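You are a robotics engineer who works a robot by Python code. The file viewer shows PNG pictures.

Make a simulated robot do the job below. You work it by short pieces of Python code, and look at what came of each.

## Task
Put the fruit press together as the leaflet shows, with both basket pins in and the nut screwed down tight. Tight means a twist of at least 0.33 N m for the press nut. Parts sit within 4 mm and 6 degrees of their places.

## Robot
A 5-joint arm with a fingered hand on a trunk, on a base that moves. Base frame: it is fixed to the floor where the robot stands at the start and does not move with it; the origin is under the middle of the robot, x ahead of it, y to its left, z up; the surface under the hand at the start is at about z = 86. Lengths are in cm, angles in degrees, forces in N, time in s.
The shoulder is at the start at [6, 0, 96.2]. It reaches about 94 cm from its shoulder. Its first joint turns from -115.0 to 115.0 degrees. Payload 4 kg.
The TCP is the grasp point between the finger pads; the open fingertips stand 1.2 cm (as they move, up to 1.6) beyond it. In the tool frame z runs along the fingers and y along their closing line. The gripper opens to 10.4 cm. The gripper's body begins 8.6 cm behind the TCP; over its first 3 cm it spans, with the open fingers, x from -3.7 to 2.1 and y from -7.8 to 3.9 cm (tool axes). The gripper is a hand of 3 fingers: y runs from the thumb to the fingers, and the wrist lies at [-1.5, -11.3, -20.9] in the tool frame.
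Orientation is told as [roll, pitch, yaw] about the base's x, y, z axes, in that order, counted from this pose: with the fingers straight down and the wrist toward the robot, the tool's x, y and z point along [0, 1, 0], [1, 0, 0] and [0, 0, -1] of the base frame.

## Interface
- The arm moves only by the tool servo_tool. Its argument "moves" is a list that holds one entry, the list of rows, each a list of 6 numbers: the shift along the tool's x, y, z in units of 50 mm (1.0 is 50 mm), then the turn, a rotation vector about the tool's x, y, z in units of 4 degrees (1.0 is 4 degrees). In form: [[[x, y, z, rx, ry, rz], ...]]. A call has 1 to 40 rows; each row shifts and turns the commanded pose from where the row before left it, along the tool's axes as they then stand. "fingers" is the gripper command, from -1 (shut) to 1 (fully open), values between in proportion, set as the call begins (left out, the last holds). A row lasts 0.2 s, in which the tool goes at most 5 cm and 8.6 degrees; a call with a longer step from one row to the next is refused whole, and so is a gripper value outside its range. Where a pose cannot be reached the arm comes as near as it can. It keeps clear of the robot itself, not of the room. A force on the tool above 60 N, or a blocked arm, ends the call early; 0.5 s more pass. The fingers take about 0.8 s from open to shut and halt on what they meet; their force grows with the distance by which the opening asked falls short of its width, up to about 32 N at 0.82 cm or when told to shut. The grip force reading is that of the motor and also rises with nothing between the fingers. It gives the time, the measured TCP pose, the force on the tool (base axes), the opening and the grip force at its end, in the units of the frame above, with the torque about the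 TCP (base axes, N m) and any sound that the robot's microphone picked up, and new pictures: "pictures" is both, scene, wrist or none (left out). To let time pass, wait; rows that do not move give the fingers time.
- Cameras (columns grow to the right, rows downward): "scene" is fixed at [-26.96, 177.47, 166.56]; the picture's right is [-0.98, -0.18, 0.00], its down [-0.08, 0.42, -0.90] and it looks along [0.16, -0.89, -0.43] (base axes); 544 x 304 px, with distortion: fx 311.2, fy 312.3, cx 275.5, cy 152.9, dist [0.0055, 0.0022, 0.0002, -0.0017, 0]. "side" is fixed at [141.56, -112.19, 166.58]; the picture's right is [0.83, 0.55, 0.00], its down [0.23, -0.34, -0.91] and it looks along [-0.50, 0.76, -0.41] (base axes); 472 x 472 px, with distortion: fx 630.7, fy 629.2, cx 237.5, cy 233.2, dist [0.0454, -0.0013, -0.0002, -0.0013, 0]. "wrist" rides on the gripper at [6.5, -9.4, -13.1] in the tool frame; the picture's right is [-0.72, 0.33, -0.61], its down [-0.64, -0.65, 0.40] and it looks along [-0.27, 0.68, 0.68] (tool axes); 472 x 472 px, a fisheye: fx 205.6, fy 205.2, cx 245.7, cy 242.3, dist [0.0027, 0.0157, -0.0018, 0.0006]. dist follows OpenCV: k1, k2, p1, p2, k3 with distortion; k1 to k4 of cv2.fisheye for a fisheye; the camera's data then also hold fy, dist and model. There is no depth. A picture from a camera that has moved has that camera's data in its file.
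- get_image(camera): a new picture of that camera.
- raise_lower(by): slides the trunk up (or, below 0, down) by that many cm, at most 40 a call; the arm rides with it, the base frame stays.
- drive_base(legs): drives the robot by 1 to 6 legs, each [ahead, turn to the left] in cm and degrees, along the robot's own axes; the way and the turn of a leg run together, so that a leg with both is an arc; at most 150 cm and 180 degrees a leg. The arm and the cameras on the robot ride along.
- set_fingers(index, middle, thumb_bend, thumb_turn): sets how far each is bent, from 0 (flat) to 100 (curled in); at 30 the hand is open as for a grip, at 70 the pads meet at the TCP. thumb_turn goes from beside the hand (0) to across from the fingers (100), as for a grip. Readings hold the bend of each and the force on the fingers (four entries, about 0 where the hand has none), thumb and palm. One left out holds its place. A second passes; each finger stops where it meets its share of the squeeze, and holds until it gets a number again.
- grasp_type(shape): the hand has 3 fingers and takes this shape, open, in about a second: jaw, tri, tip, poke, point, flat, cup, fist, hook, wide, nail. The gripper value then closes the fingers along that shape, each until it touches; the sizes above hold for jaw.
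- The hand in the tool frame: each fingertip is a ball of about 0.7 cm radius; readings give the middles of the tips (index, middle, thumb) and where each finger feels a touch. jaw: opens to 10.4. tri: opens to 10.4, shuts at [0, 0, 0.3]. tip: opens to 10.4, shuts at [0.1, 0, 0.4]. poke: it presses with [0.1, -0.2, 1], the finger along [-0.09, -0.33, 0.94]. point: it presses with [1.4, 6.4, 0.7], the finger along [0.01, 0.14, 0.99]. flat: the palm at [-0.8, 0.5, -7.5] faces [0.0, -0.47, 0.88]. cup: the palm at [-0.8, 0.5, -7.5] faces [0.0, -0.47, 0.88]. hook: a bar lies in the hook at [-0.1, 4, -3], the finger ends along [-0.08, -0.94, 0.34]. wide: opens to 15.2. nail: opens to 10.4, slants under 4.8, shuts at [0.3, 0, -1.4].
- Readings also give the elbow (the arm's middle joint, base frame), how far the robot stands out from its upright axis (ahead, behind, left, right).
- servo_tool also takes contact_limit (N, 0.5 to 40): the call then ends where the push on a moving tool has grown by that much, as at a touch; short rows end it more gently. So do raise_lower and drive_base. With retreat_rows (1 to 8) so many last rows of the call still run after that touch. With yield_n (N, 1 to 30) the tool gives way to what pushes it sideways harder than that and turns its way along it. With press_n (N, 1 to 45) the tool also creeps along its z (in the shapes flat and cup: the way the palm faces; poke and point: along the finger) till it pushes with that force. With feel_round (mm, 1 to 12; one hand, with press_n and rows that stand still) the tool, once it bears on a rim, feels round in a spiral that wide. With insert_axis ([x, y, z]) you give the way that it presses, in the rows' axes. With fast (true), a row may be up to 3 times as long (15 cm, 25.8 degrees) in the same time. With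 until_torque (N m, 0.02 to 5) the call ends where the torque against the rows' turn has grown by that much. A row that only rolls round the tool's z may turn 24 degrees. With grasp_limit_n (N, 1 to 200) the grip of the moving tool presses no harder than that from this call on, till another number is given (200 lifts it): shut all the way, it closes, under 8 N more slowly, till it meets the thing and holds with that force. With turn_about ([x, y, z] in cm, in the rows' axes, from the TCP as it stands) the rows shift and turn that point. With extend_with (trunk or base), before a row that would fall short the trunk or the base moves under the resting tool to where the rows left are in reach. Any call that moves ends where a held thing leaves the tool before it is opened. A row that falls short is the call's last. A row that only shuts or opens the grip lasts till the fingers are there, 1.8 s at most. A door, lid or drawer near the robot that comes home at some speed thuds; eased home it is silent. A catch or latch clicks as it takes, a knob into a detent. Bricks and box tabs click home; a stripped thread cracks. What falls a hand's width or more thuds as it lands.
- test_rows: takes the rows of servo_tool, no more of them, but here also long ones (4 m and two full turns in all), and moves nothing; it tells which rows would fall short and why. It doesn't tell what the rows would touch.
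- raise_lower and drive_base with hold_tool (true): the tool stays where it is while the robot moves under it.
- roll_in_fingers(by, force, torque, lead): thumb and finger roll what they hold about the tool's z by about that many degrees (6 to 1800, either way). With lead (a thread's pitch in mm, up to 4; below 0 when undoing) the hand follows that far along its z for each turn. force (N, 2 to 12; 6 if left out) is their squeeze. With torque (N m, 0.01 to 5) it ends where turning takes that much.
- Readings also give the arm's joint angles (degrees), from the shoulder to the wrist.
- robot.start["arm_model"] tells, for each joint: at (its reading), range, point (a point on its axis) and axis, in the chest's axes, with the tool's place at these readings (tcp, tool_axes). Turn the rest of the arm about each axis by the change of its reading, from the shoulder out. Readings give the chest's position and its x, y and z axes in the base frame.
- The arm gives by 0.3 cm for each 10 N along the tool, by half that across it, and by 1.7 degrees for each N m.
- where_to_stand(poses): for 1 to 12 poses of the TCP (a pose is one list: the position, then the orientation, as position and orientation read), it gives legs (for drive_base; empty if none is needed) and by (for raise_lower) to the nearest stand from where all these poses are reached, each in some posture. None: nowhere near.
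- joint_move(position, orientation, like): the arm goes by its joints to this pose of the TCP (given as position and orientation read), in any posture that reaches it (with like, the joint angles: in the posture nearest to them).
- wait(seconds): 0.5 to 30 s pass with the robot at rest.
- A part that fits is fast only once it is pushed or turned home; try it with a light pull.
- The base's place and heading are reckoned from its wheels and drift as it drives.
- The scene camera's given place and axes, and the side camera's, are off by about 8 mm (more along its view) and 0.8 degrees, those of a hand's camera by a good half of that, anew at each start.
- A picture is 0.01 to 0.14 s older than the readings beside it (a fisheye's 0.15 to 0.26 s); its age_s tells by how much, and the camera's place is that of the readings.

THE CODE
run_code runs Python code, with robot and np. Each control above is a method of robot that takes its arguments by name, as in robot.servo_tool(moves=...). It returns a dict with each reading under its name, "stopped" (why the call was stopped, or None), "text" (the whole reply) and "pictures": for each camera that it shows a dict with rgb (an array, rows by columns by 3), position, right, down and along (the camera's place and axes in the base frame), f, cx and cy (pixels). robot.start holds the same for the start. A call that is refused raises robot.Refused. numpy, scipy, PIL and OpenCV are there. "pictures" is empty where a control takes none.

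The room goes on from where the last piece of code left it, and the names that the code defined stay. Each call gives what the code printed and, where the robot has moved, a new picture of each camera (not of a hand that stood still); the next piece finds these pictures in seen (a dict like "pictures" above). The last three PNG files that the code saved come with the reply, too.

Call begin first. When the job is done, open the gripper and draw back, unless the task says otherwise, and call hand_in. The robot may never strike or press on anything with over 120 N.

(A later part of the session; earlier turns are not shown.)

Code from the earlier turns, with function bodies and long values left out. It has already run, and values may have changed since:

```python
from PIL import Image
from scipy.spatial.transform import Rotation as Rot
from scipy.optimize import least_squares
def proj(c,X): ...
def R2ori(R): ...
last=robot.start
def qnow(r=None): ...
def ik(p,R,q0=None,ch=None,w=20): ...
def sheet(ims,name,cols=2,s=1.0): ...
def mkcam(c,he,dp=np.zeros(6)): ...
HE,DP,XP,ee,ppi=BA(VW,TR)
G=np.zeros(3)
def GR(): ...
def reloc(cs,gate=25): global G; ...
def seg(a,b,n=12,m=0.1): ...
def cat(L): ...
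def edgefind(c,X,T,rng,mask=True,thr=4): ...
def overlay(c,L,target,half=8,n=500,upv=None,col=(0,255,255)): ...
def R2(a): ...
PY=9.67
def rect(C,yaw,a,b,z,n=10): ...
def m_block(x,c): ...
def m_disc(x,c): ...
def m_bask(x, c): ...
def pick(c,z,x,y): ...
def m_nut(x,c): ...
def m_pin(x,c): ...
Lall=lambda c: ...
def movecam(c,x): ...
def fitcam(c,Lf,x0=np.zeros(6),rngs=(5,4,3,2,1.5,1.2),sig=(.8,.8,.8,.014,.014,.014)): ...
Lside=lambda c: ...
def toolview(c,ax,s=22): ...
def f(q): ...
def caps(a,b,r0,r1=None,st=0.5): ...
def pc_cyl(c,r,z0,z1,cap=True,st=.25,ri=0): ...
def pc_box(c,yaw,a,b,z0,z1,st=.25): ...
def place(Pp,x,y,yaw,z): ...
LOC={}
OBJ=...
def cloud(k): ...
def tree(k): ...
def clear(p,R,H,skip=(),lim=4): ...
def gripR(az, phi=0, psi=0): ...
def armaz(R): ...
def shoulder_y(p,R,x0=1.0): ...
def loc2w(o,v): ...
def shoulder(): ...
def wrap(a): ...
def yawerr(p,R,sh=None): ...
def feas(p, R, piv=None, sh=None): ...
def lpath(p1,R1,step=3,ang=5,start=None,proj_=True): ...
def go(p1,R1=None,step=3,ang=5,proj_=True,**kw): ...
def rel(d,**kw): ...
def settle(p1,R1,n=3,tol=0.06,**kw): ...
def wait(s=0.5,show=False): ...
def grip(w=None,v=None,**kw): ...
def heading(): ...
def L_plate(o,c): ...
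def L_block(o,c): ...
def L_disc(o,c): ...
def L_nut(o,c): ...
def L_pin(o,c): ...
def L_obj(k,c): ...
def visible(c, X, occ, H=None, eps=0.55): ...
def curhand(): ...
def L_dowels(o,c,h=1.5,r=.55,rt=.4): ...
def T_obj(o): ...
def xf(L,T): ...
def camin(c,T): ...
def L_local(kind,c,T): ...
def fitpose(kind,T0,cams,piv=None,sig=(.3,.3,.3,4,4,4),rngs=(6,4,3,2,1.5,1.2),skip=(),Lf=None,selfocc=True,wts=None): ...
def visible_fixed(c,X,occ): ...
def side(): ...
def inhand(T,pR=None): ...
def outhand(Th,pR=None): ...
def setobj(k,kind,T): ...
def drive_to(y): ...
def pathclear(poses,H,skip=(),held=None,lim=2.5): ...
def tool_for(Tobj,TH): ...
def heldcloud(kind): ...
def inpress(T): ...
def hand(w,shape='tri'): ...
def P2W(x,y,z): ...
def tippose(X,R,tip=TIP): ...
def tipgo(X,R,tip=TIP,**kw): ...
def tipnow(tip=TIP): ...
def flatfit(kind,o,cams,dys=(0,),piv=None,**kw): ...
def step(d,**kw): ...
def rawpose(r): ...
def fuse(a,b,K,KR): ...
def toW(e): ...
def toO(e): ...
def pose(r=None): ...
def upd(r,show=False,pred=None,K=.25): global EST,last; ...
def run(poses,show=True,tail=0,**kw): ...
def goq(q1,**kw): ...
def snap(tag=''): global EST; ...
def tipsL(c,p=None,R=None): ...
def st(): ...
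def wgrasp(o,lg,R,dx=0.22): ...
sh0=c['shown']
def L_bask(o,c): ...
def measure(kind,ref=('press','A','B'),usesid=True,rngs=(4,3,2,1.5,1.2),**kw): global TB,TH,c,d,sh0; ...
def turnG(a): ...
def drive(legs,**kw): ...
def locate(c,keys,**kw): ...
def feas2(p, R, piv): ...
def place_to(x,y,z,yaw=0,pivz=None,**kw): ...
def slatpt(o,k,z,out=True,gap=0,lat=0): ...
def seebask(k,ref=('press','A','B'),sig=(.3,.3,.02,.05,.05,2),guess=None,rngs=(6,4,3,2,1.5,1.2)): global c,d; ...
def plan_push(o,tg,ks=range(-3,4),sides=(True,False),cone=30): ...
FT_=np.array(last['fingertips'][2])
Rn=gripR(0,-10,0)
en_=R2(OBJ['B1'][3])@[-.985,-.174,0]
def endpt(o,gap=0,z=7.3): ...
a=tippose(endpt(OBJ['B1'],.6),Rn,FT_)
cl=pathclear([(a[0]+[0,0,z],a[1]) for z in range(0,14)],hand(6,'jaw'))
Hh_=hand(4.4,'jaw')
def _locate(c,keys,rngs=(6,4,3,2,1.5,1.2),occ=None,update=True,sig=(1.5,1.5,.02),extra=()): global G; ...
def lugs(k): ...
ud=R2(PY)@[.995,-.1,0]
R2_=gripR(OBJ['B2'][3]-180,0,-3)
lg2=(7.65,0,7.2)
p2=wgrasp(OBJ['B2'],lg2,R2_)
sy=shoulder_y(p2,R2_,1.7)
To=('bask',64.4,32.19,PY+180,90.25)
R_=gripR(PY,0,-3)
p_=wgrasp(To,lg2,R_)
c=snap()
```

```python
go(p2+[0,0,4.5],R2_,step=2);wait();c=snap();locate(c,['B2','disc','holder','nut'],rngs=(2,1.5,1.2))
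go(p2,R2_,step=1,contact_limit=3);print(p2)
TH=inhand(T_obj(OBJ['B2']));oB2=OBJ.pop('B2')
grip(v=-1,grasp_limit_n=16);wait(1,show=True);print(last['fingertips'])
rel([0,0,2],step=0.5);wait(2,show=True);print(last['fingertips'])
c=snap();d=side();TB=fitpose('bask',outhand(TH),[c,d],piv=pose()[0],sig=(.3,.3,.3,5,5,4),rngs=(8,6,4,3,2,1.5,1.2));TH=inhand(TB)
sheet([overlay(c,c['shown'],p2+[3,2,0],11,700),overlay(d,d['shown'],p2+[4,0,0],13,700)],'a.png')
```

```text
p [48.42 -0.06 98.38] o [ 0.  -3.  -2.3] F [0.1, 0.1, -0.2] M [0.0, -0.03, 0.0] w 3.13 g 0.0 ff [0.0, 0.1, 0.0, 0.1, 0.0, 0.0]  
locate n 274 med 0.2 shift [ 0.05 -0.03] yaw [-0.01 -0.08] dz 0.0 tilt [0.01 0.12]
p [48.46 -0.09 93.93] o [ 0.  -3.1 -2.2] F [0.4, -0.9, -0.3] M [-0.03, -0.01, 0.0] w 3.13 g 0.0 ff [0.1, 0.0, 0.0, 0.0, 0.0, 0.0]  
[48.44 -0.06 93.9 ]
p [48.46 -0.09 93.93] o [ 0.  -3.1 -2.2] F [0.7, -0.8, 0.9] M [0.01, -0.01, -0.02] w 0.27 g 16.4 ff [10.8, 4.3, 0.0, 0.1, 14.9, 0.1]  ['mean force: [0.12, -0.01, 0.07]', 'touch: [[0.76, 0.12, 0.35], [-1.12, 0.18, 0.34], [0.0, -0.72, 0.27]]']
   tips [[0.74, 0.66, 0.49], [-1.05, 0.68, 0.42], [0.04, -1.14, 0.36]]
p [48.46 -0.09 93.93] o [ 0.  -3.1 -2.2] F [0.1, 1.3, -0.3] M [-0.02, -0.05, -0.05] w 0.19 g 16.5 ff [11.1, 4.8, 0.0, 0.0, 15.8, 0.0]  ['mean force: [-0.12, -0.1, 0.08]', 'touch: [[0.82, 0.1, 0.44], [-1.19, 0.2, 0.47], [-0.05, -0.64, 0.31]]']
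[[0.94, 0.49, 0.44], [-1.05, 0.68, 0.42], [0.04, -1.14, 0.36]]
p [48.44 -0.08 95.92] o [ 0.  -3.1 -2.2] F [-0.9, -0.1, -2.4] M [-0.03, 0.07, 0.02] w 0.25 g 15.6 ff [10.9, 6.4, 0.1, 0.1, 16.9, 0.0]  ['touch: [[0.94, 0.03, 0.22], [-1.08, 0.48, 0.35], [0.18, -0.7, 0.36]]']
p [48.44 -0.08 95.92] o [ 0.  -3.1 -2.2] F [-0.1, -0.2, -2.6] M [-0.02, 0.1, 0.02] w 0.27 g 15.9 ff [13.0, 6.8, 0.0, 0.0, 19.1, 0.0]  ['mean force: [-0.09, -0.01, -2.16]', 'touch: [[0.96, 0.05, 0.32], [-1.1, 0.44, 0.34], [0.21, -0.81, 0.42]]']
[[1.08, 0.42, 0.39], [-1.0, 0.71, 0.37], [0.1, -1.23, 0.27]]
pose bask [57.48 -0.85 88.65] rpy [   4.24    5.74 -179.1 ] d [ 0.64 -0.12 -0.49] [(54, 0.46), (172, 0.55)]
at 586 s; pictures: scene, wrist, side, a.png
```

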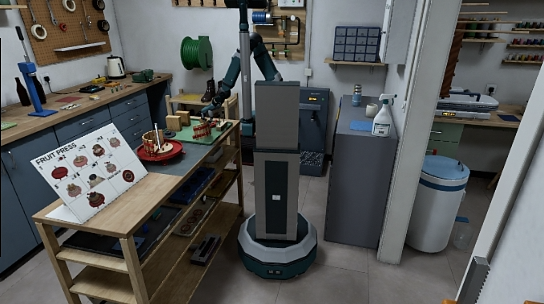

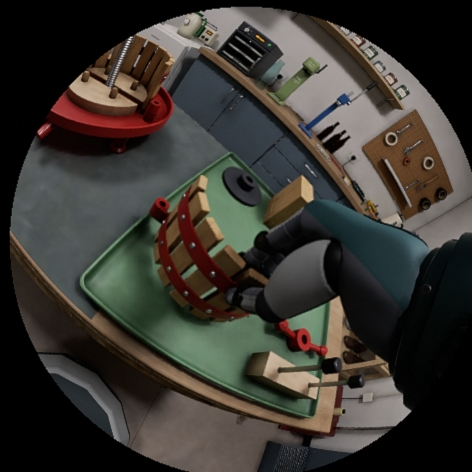

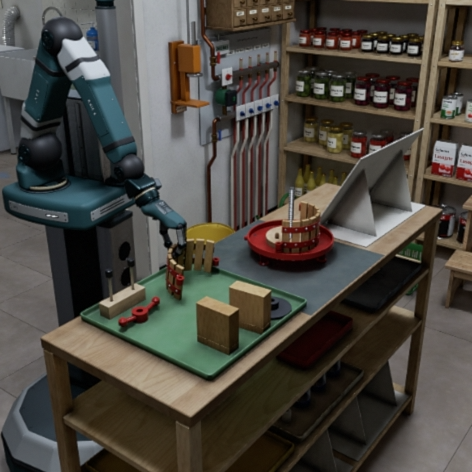

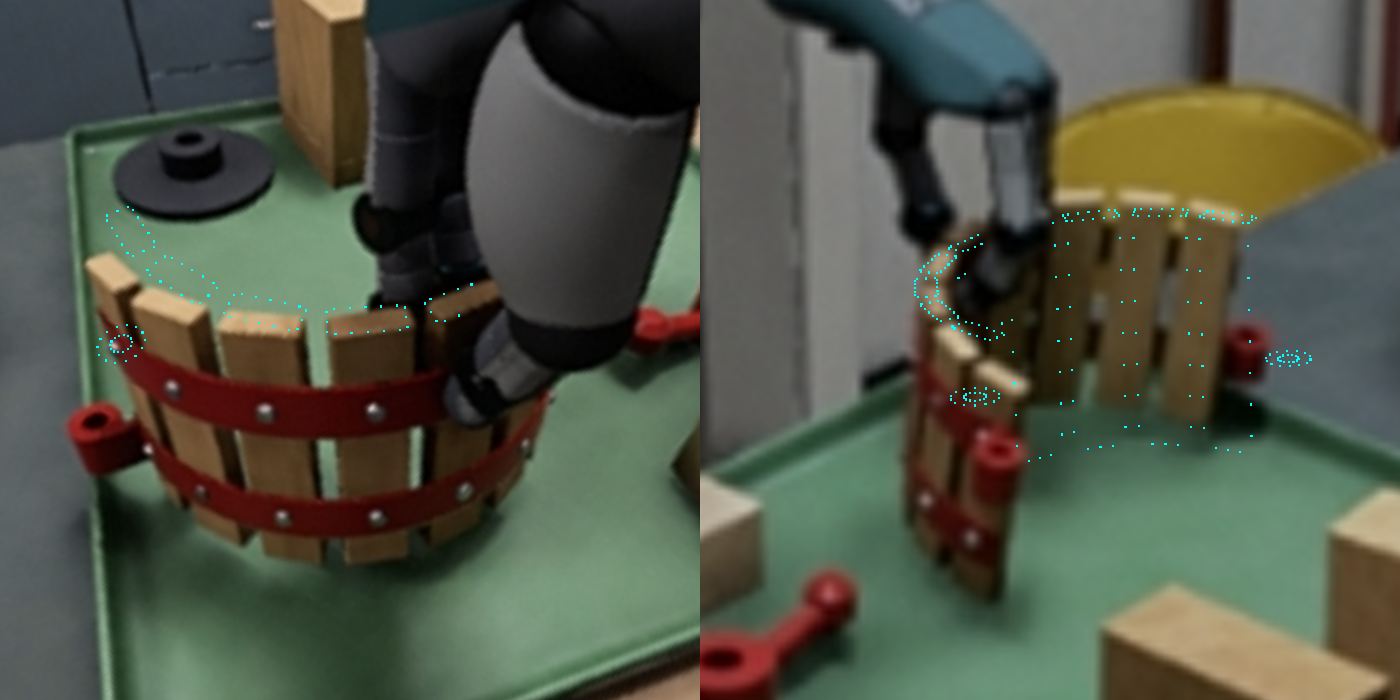

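```python
_Lb2=L_bask
def L_bask(o,c):
    L=_Lb2(o,c);C=np.array([o[1],o[2],o[4]])
    for k in range(-4,5):
        Rk=R2(o[3]+20*k);cl=Rk.T@(np.array(c['position'])-C)
        if cl[0]>9:
            for s in(-1,1):
                for z0,z1,n in((.3,1.9,2),(3.6,6.3,3),(8,9.5,2)): L.append(seg(C+Rk@[8,s*1.01,z0],C+Rk@[8,s*1.01,z1],n,.25))
            L.append(seg(C+Rk@[8,-1,.3],C+Rk@[8,1,.3],3,.25))
            for z in (6.4,7.95,2.0,3.55): L.append(seg(C+Rk@[8.15 if z in(6.4,2.0) else 8.03,-1,z],C+Rk@[8.15 if z in(6.4,2.0) else 8.03,1,z],2,.25))
    return L
import io,contextlib
def score(kind,T,cams):
    n=0
    for cc in cams:
        X,Tn=cat(L_local(kind,cc,T));o_=edgefind(cc,X,Tn,1.2,False);n+=(((np.abs(((proj(cc,X)-o_[0])*o_[1]).sum(1))<.45)&o_[2])*np.minimum(o_[3],20)/20).sum()
    return n
def multifit(kind,T0,cams,piv,starts,**kw):
    best=[]
    for s_ in starts:
        Q=Rot.from_rotvec(np.radians(s_[:3])).as_matrix();Ts=(piv+Q@(T0[0]-piv)+(s_[3:] if len(s_)>3 else 0),Q@T0[1])
        with contextlib.redirect_stdout(io.StringIO()): T=fitpose(kind,Ts,cams,piv=piv,**kw)
        best.append((score(kind,T,cams),T))
    best.sort(key=lambda b:-b[0]);print('scores',[round(b[0]) for b in best[:6]]);kw['rngs']=(2,1.5,1.2)
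    return fitpose(kind,best[0][1],cams,piv=piv,**kw)
T0=T_obj(oB2[:4]+(88.3,));piv=pose()[0]
TB=multifit('bask',T0,[c,d],piv,[(0,b_,y_) for b_ in(4,9) for y_ in(0,5,10)],sig=(.25,.25,.2,4,4,4),rngs=(7,5,3,2,1.5));TH=inhand(TB)
print((LOC['bask']@TB[1].T+TB[0])[:,2].min()+.3)
sheet([overlay(c,c['shown'],p2+[3,2,0],11,700),overlay(d,d['shown'],p2+[4,0,0],13,700)],'a.png')
```

```text
scores [436, 433, 431, 431, 220, 154]
pose bask [54.62  0.98 87.15] rpy [  -2.26   -8.61 -173.31] d [-0. -0. -0.] [(216, 0.26), (295, 0.22)]
87.19814455123733
at 586 s; pictures: a.png
```

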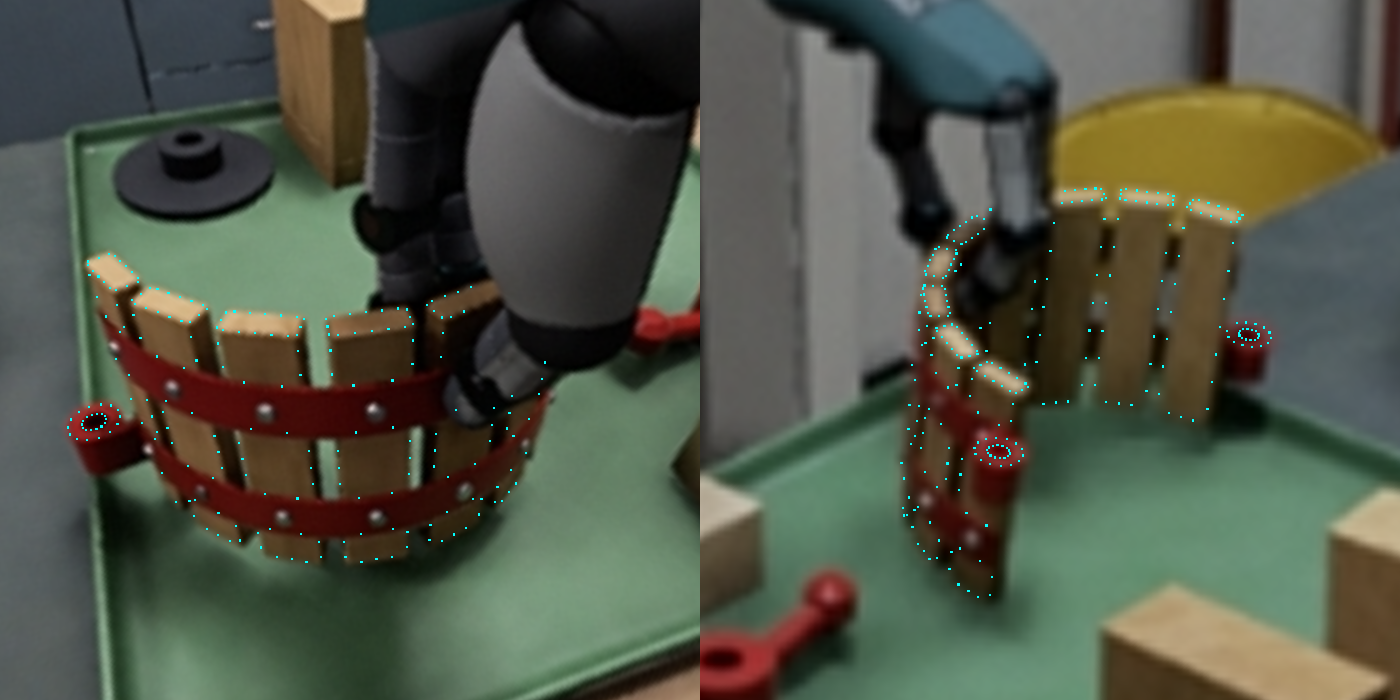

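```python
grip(v=-1,grasp_limit_n=20)
def level(kind,dz=0,**kw):
    T=outhand(TH);p,R=pose();zc=T[1][:,2];ax=np.cross(zc,[0,0,1]);Q=Rot.from_rotvec(ax/np.linalg.norm(ax)*np.arccos(zc[2])).as_matrix()
    return go(p+[0,0,dz],Q@R,**kw)
level('bask',2.5,step=.7,ang=2);wait(2,True)
for i in range(2):
    c=snap();d=side();TB=multifit('bask',outhand(TH),[c,d],pose()[0],[(0,0,0),(0,-4,0),(0,4,0)],sig=(.25,.25,.2,4,4,4),rngs=(7,5,3,2,1.5));TH=inhand(TB)
    if i==0: wait(3,True);print(last['fingertips'])
Tt=T_obj(('bask',*P2W(-2.5,0,0)[:2],PY+180,90.25));pT,RT=tool_for(Tt,TH);sy=shoulder_y(pT,RT,-.3);print(pT,R2ori(RT),sy,armaz(RT))
```

```text
p [48.45 -0.1  95.93] o [-0.  -3.1 -2.1] F [0.2, 0.8, -2.1] M [0.02, 0.03, 0.04] w 0.12 g 20.0 ff [16.8, 7.3, 0.1, 0.1, 22.3, 0.1]  ['mean force: [-0.11, 0.08, -1.99]', 'touch: [[0.91, 0.41, 0.44], [-1.1, 0.0, 0.19], [0.68, -0.61, 0.34]]']
   tips [[0.8, 0.78, 0.56], [-1.03, 0.45, 0.31], [0.84, -1.02, 0.19]]
p [48.43 -0.11 98.41] o [ -0.9 -12.   -1.1] F [-0.8, -0.1, -2.0] M [-0.01, 0.09, -0.01] w 0.15 g 19.6 ff [14.3, 7.8, 0.0, 0.0, 21.5, 0.0]  ['touch: [[0.71, 0.18, 0.41], [-0.95, 0.14, 0.26], [0.36, -0.74, 0.38]]']
p [48.43 -0.11 98.41] o [ -0.9 -12.   -1.1] F [-0.7, -0.1, -2.3] M [0.0, 0.07, 0.01] w 0.24 g 20.1 ff [10.8, 9.2, 0.0, 0.0, 19.5, 0.0]  ['mean force: [-0.16, -0.09, -2.42]', 'touch: [[0.73, -0.02, 0.32], [-0.97, 0.45, 0.27], [0.0, -0.82, 0.44]]']
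scores [285, 278, 269]
pose bask [55.43  1.   90.25] rpy [  -3.28   -3.07 -175.07] d [ 0.01 -0.   -0.01] [(224, 0.26), (241, 0.5)]
p [48.43 -0.13 98.37] o [ -1.  -12.1  -1.1] F [-0.1, 0.3, -3.5] M [0.02, 0.04, 0.0] w 0.17 g 20.6 ff [13.9, 9.9, 0.0, 0.0, 21.7, 0.0]  ['mean force: [-0.01, -0.06, -2.25]', 'touch: [[1.01, 0.2, 0.25], [-1.31, 0.31, 0.26], [0.07, -0.7, 0.4]]']
[[1.03, 0.41, 0.37], [-1.18, 0.57, 0.38], [0.1, -1.1, 0.21]]
scores [205, 205, 182]
pose bask [55.59  0.73 89.87] rpy [  -1.6    -3.77 -177.66] d [ 0.03 -0.01 -0.04] [(128, 0.48), (263, 0.38)]
[54.37 30.11 98.24] [ -2.4  -15.97   6.58] 24.65239028621224 4.172063483111699
at 593 s; pictures: scene, wrist, side
```

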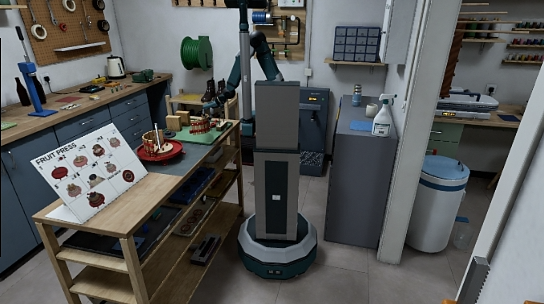

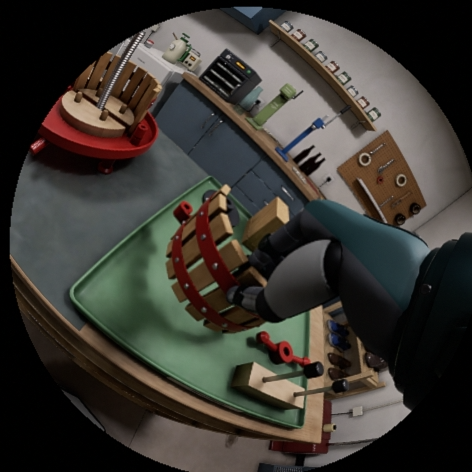

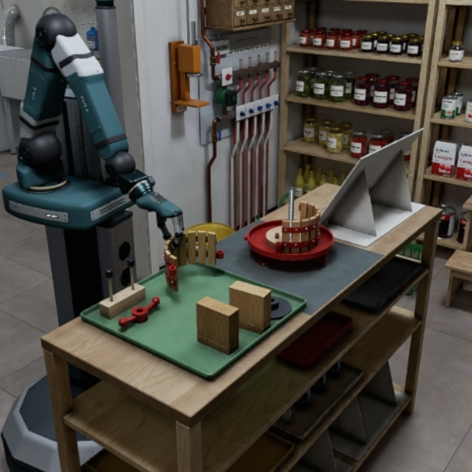

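```python
ims=[]
for i in range(3):
    wait(1);c=snap();d=side();print(last['fingertips'],last['finger forces'])
    TB=multifit('bask',outhand(TH),[c,d],pose()[0],[(0,0,0),(0,-4,5),(0,4,5),(0,4,-5),(0,-4,-5)],sig=(.3,.3,.3,4,4,4),rngs=(7,5,3,2,1.5));TH=inhand(TB)
    ims+=[overlay(c,c['shown'],pose()[0]+[3,2,-1],10,500),overlay(d,d['shown'],pose()[0]+[3,0,-1],12,500)]
sheet(ims[::2]+ims[1::2],'a.png',3)
```

```text
[[0.51, 0.44, 0.39], [-1.01, 0.58, 0.32], [-0.2, -0.99, 0.2]] [12.5, 6.5, 0.1, 0.1, 18.8, 0.1]
scores [418, 415, 415, 415, 398]
pose bask [55.38  0.46 89.85] rpy [  -2.14   -4.76 -176.54] d [ 0.01 -0.01  0.  ] [(229, 0.26), (295, 0.29)]
[[0.44, 0.54, 0.47], [-1.08, 0.56, 0.28], [-0.2, -0.99, 0.2]] [12.6, 6.1, 0.0, 0.0, 18.5, 0.0]
scores [415, 414, 413, 412, 411]
pose bask [55.28  0.27 89.75] rpy [  -2.13   -5.44 -177.72] d [ 0.01 -0.    0.  ] [(232, 0.29), (297, 0.25)]
[[0.44, 0.54, 0.47], [-1.08, 0.56, 0.28], [-0.2, -0.99, 0.2]] [12.7, 6.0, 0.0, 0.1, 18.4, 0.1]
scores [446, 445, 444, 444, 356]
pose bask [55.33  0.17 89.79] rpy [  -2.53   -5.19 -178.77] d [ 0. -0.  0.] [(227, 0.27), (300, 0.25)]
at 596 s; pictures: scene, wrist, side, a.png
```

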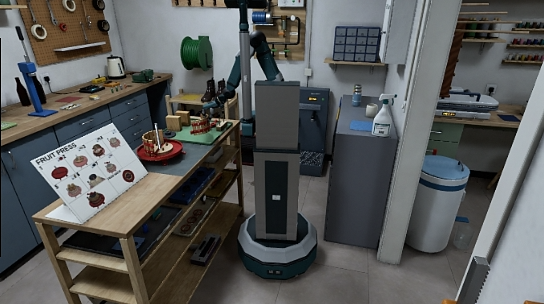

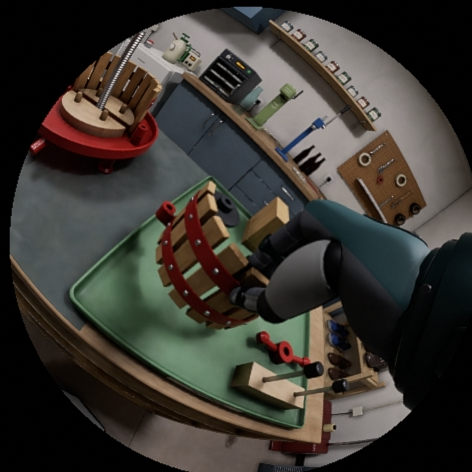

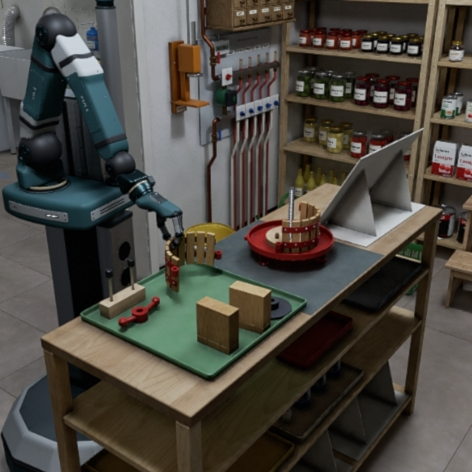

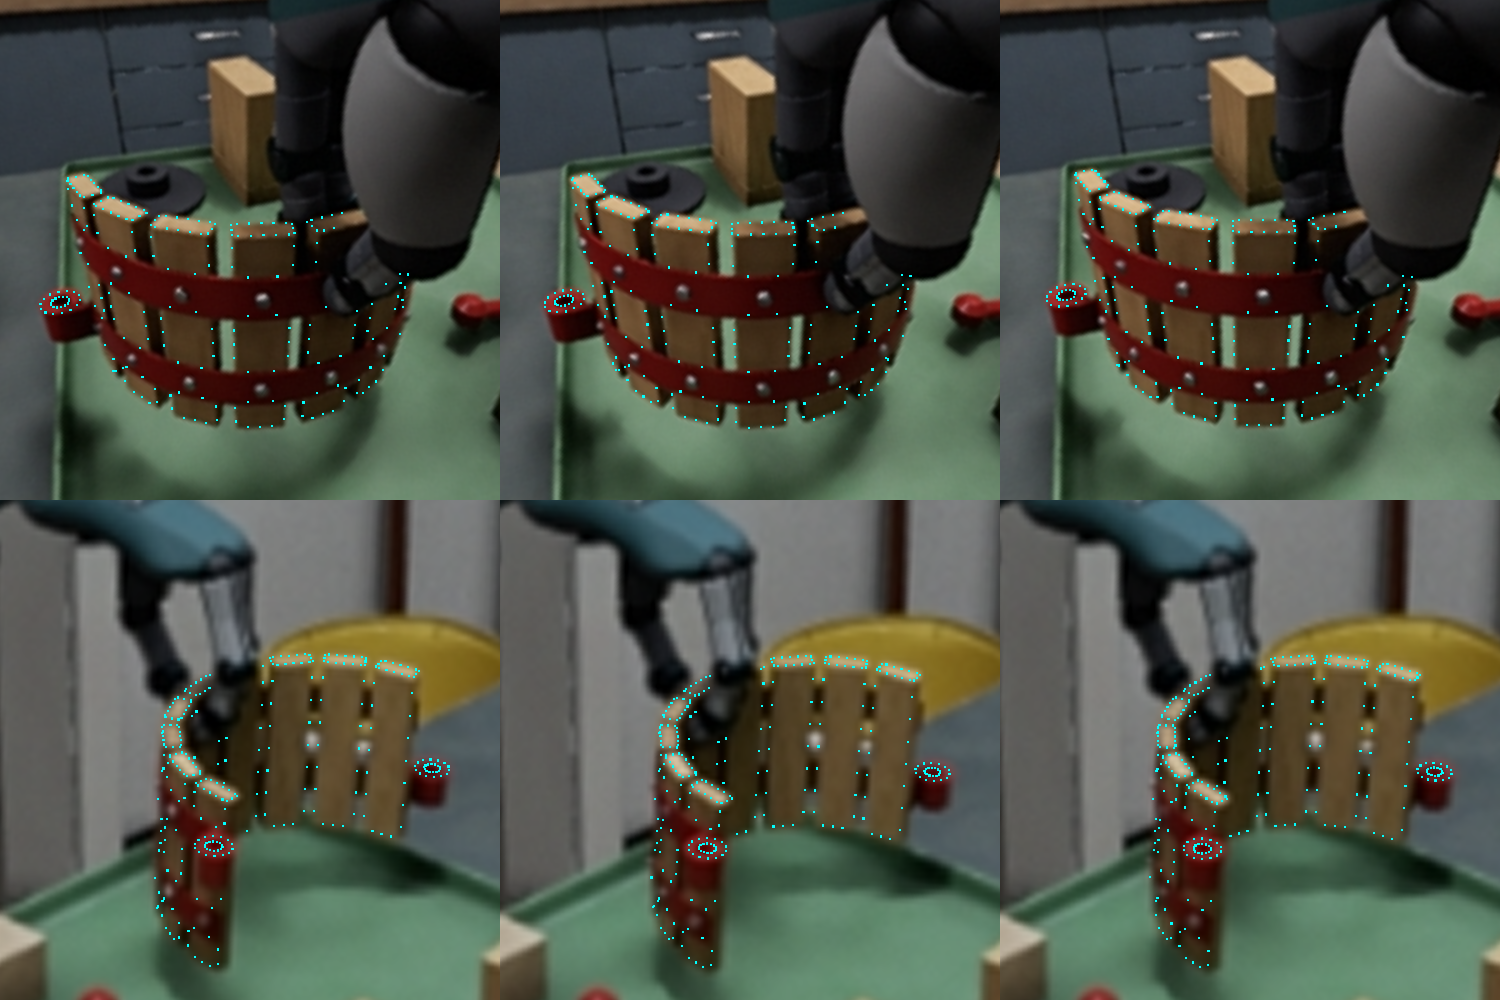

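```python
import inspect
print(OBJ); print(TH); st()
```

```text
{'K1': ('block', 75.33, -6.5, 2.46, 86.3), 'K2': ('block', 73.44, -16.67, -3.55, 86.3), 'disc': ('disc', 75.57, 2.61, 0, 86.3), 'nut': ('nut', 52.09, -18.03, -0.72, 86.3), 'P1': ('pin', 45.2, -12.6, 0, 86.3), 'P2': ('pin', 44.78, -19.55, 0, 86.3), 'A': ('plate', 64.32209357310329, 32.31450906983246, 10.032808091773788, 90.24940830496485), 'B': ('plate', 64.43465564754337, 32.18688180020817, -170.17795352019468, 90.24556882937158), 'B1': ('bask', 64.39371868712584, 32.13817825709202, 9.50434634392447, 90.25)}
(array([0.65, 4.96, 9.75]), array([[-0.05, -1.  , -0.06],
       [-0.95,  0.03,  0.3 ],
       [-0.3 ,  0.07, -0.95]]))
p [48.42 -0.18 98.29] o [ -1.  -12.1  -1.2] F [0.4, -0.8, -2.3] M [0.02, 0.08, 0.01] w 0.16 g 19.7 ff [12.7, 6.0, 0.0, 0.1, 18.4, 0.1]  ['mean force: [-0.06, 0.1, -2.41]', 'touch: [[0.52, 0.32, 0.32], [-1.06, 0.38, 0.26], [-0.13, -0.56, 0.28]]']
at 596 s; pictures: none, as the robot has not moved
```

```python
wait(show=True)
c=snap();locate(c,['K1','K2','disc','nut'],rngs=(3,2,1.5,1.2),extra=[heldcloud('bask')]);d=side()
TB=fitpose('bask',outhand(TH),[c,d],piv=pose()[0],rngs=(4,3,2,1.5,1.2),wts=[1,.5]);TH=inhand(TB)
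sheet([Image.fromarray(c['rgb']).resize((700,700)),overlay(c,c['shown'],TB[0]+[-3,0,4],14,700),Image.fromarray(d['rgb']).resize((700,700)),overlay(d,d['shown'],TB[0]+[-3,0,4],14,700)],'a.png')
print(last['fingertips'])
```

```text
p [48.42 -0.18 98.29] o [ -1.  -12.1  -1.2] F [0.5, 0.1, -2.9] M [-0.03, 0.06, 0.02] w 0.14 g 19.6 ff [12.6, 5.4, 0.0, 0.0, 18.0, 0.0]  ['mean force: [0.16, 0.34, -1.99]', 'touch: [[0.54, 0.3, 0.2], [-1.07, 0.27, 0.3], [-0.1, -0.57, 0.26]]']
locate n 170 med 0.27 shift [ 0.06 -0.06] yaw [0.02 0.1 ] dz -0.01 tilt [-0.06  0.12]
pose bask [55.41 -0.39 89.83] rpy [ -2.59  -4.8  176.55] d [-0.04  0.07  0.02] [(230, 0.25), (291, 0.25)]
[[0.44, 0.54, 0.47], [-1.09, 0.56, 0.33], [-0.03, -1.05, 0.24]]
at 597 s; pictures: scene, wrist, side, a.png
```

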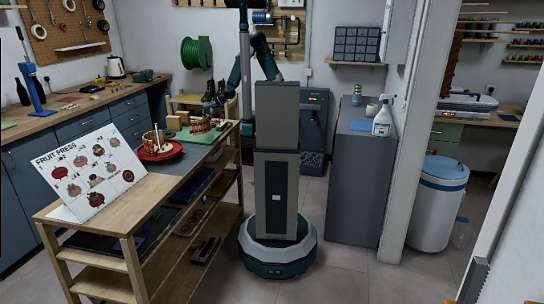

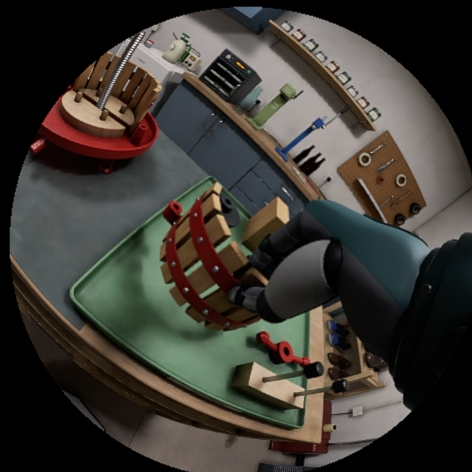

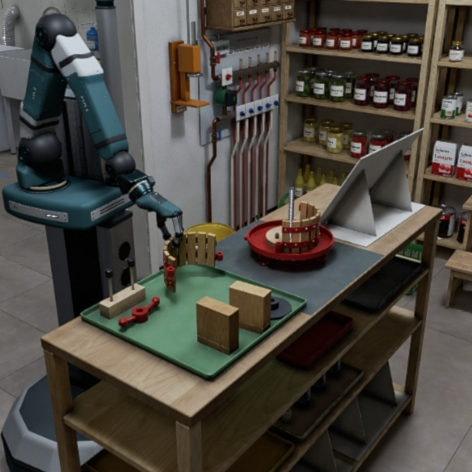

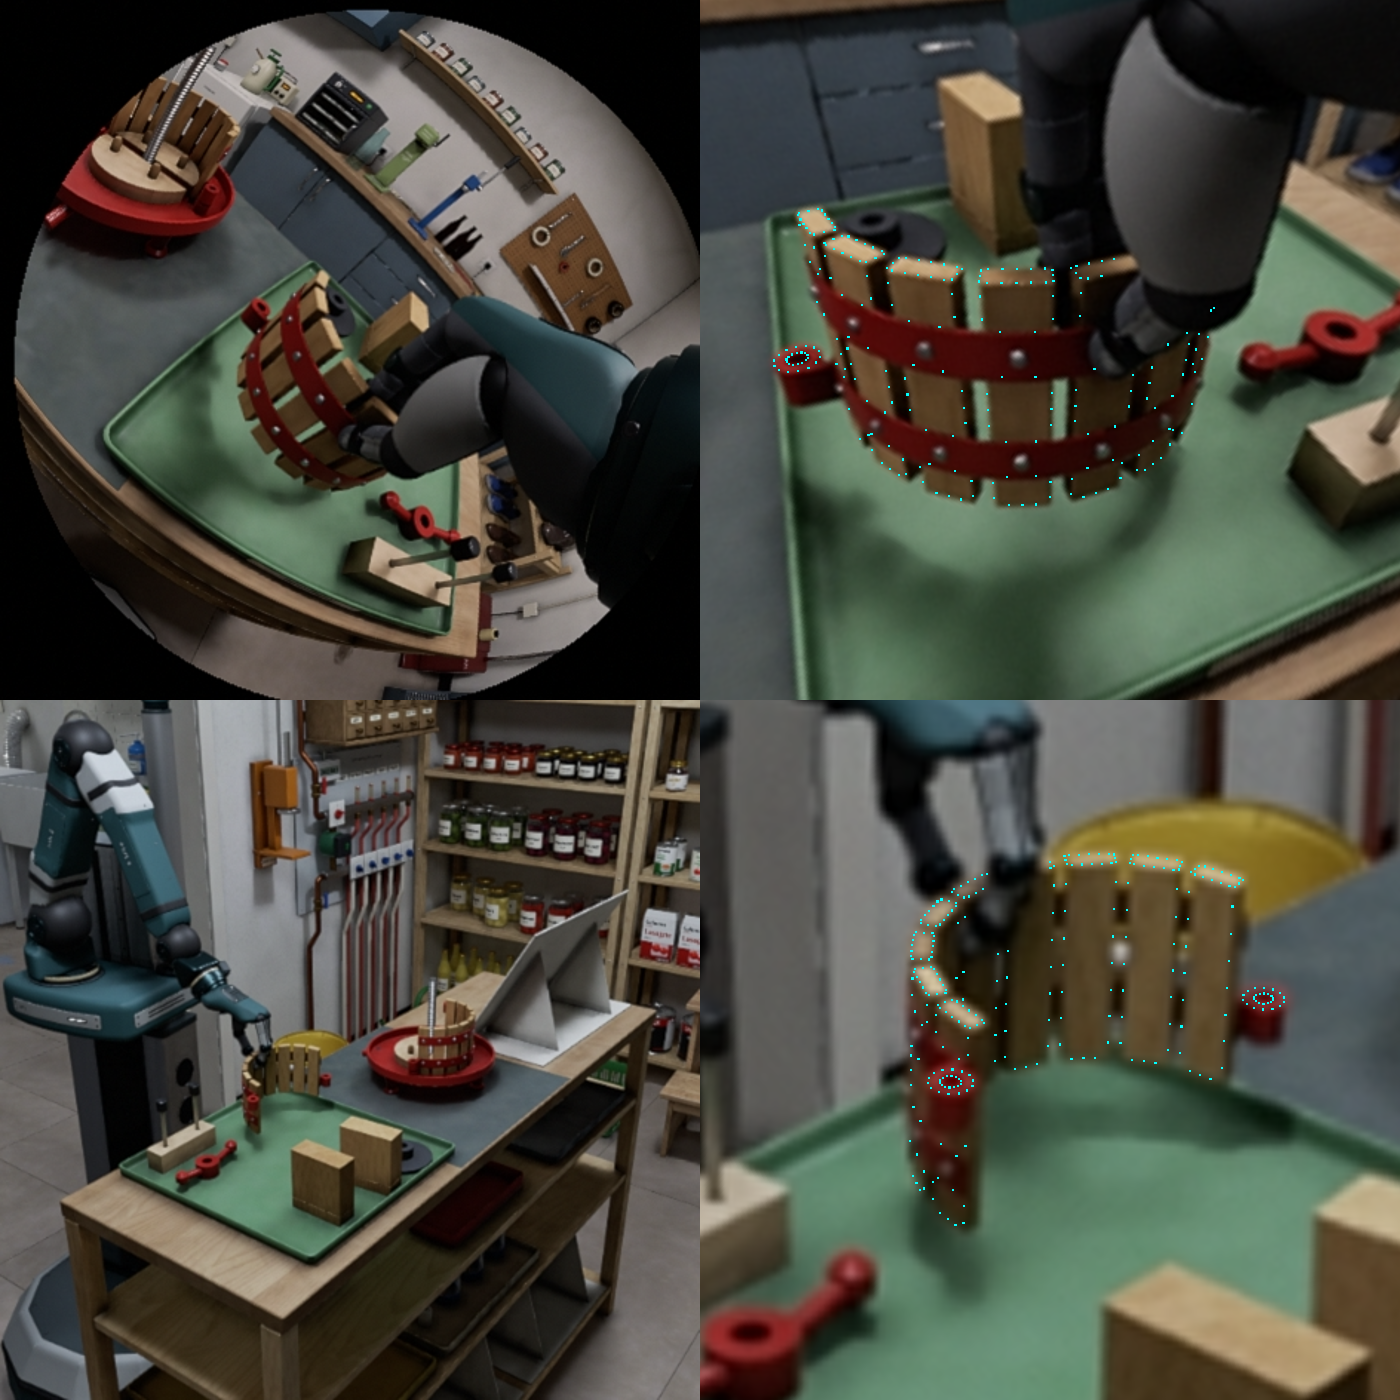

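```python
Tt=T_obj(('_',*P2W(-2.8,0,0)[:2],PY+180,90.25));pT,RT=tool_for(Tt,TH)
print(pT,R2ori(RT),armaz(RT),shoulder_y(pT,RT,shoulder()[0]))
print(clear(pT,RT,hand(0.8)))
print(shoulder(),heading(),qnow())
rel([0,0,5.5],step=1.5,ang=3)
wait(show=True)
c=snap();locate(c,['K1','K2','disc','nut','press'],rngs=(3,2,1.5,1.2),extra=[heldcloud('bask')]);d=side()
TB=fitpose('bask',outhand(TH),[c,d],piv=pose()[0],rngs=(4,3,2,1.5,1.2),wts=[1,.5]);TH=inhand(TB);print(last['fingertips'])
Tt=T_obj(('_',*P2W(-2.8,0,0)[:2],PY+180,90.25));pT,RT=tool_for(Tt,TH)
print(pT,R2ori(RT),armaz(RT),shoulder_y(pT,RT,shoulder()[0]))
```

```text
[54.12 30.52 98.08] [ -3.97 -16.7   12.94] 8.999135317740828 20.893135761068596
{}
[  1.97   0.07 115.4 ] -84.05379419226108 [-81.9  15.5 139.7 -24.3  -1.3]
p [ 48.46  -0.22 103.8 ] o [ -1.  -12.1  -1.1] F [-0.6, -0.1, -3.0] M [0.02, 0.07, -0.01] w 0.14 g 20.4 ff [12.9, 5.4, 0.1, 0.0, 17.9, 0.0]  ['touch: [[0.57, 0.34, 0.37], [-1.12, 0.3, 0.31], [0.0, -0.61, 0.34]]']
p [ 48.46  -0.22 103.8 ] o [ -1.  -12.1  -1.1] F [0.9, 0.2, -2.5] M [0.02, 0.02, 0.01] w 0.21 g 20.4 ff [13.0, 5.3, 0.1, 0.0, 18.0, 0.0]  ['mean force: [0.03, 0.03, -2.19]', 'touch: [[0.48, 0.28, 0.42], [-1.08, 0.34, 0.23], [-0.18, -0.62, 0.4]]']
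locate n 213 med 0.28 shift [0.08 0.11] yaw [-0.03 -0.22] dz 0.05 tilt [0.16 0.07]
pose bask [55.48 -0.22 95.44] rpy [ -2.35  -4.66 177.09] d [ 0.02  0.   -0.01] [(233, 0.26), (288, 0.27)]
[[0.44, 0.54, 0.47], [-0.96, 0.51, 0.2], [-0.11, -0.95, 0.22]]
[54.1  30.52 98.08] [ -3.43 -16.59  11.96] 8.548898323364178 21.277776358899896
at 599 s; pictures: scene, wrist, side
```

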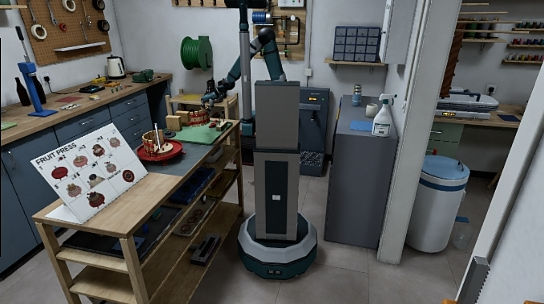

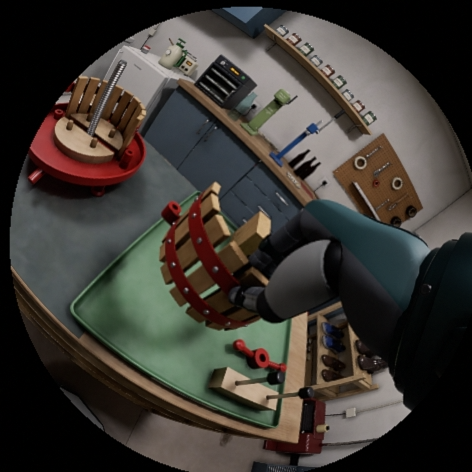

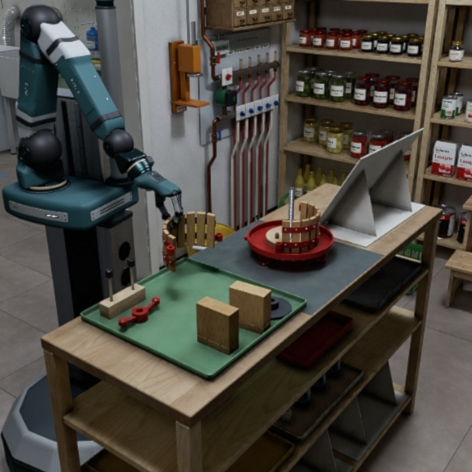

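```python
drive_to(21.3);st()
c=snap();reloc(c);locate(c,['press','A','B','B1'],rngs=(4,3,2,1.5,1.2),extra=[heldcloud('bask')])
measure('bask',ref=('press','A','B','B1'))
print(shoulder(),heading(),last['fingertips'])
sheet([overlay(c,sh0,P2W(0,0,94),14,700),overlay(c,c['shown'],TB[0]+[-3,0,4],14,700)],'a.png')
```

```text
drive None base [ -0.75  26.98 115.2 ] heading -83.89 shoulder [-0.11 21.01] ['touch: [[0.29, 0.41, 0.35], [-1.0, 0.3, 0.19], [-0.15, -0.48, 0.32]]']
p [ 46.28  20.8  103.78] o [ -0.9 -12.1  -0.7] F [-0.4, -0.2, -1.8] M [-0.02, 0.06, 0.0] w 0.22 g 20.4 ff [13.5, 4.8, 0.0, 0.0, 17.9, 0.0]  ['mean force: [-0.14, 0.18, -2.03]', 'touch: [[0.3, 0.36, 0.3], [-0.92, 0.28, 0.23], [-0.1, -0.48, 0.31]]']
reloc n 11 inl 5 med 1.15 G [0.16 0.26] 0.45 tcp shift [-0.07  0.03  0.  ]
locate n 391 med 0.2 shift [-0.06 -0.01] yaw [0.16 0.  ] dz 0.01 tilt [0.   0.04]
locate n 393 med 0.19 shift [-0.01 -0.01] yaw [0.   0.01] dz 0.0 tilt [-0.    0.04]
pose bask [53.15 20.66 95.38] rpy [ -2.39  -4.82 176.79] d [ 0.04 -0.08  0.  ] [(226, 0.25), (298, 0.3)]
  in press [-13.03  -9.48  95.38] [ -2.39  -4.82 167.12]
[ -0.26  20.89 115.2 ] -83.75095389314089 [[0.2, 0.54, 0.42], [-0.96, 0.51, 0.2], [-0.11, -0.95, 0.22]]
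at 601 s; pictures: scene, wrist, side, a.png
```

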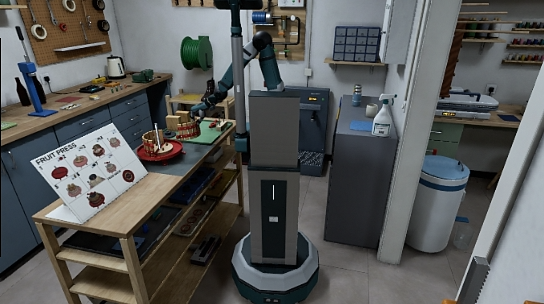

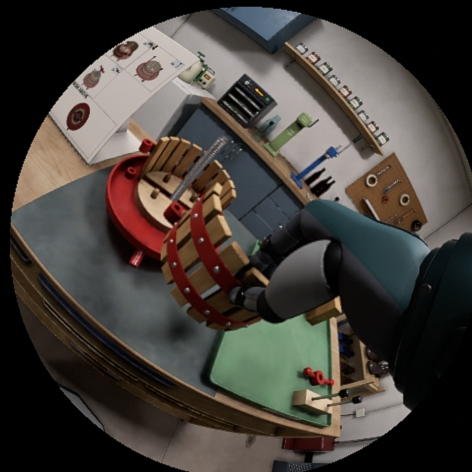

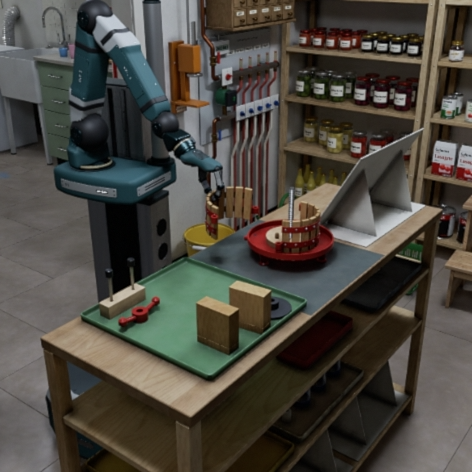

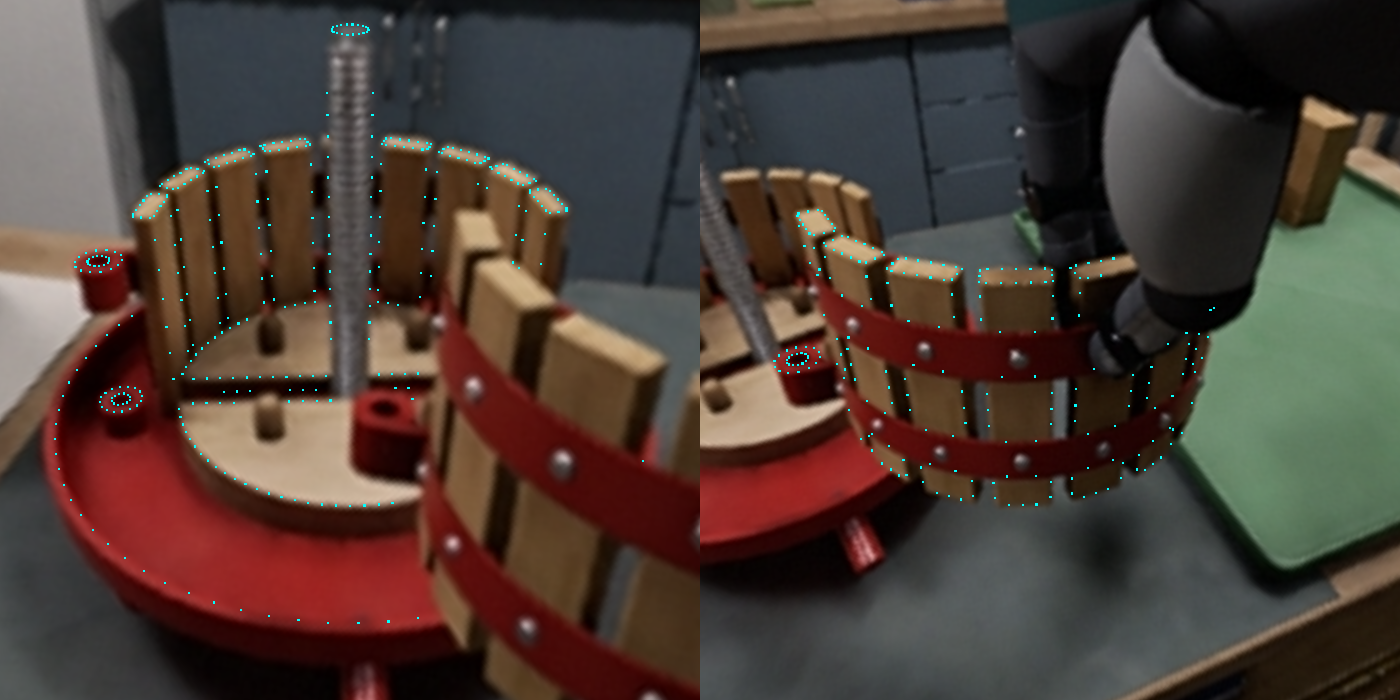

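```python
Tt=T_obj(('_',*P2W(-3.0,0,0)[:2],PY+180,94.6));pT,RT=tool_for(Tt,TH);pT,RT,a=feas2(pT,RT,pT);print(a,pT,R2ori(RT))
ps=lpath(pT,RT,1.5,2.5);o=pathclear(ps,hand(.8),held=('bask',TH));print(o)
if all(v[0]>.45 for v in o.values()):
    run(ps);measure('bask',ref=('press','A','B','B1'));print(last['fingertips'])
    sheet([overlay(c,sh0,P2W(0,0,94),14,700),overlay(c,c['shown'],TB[0]+[-3,0,4],14,700),overlay(d,d['shown'],P2W(0,0,95),15,700)],'a.png')
```

```text
-0.8148924419068219 [ 53.85  30.55 102.42] [ -4.48 -16.68  13.2 ]
{'h_B1': (1.25, (53.8, 30.6, 102.4))}
p [ 53.93  30.57 102.42] o [ -4.5 -16.7  13.2] F [-0.4, -0.3, -3.0] M [-0.03, 0.09, 0.02] w 0.2 g 19.1 ff [13.7, 3.9, 0.1, 0.0, 17.5, 0.0]  ['touch: [[0.34, 0.38, 0.31], [-1.04, 0.41, 0.3], [-0.06, -0.47, 0.31]]']
locate n 180 med 0.2 shift [-0.06 -0.1 ] yaw [-0.02 -0.15] dz 0.0 tilt [ 0.01 -0.  ]
pose bask [61.37 31.75 94.54] rpy [  -0.17   -0.41 -168.87] d [-0.   -0.03 -0.  ] [(229, 0.26), (247, 0.37)]
  in press [-3.06  0.07 94.54] [  -0.17   -0.41 -178.54]
[[0.2, 0.54, 0.42], [-1.1, 0.63, 0.33], [-0.11, -0.95, 0.22]]
at 604 s; pictures: scene, wrist, side, a.png
```

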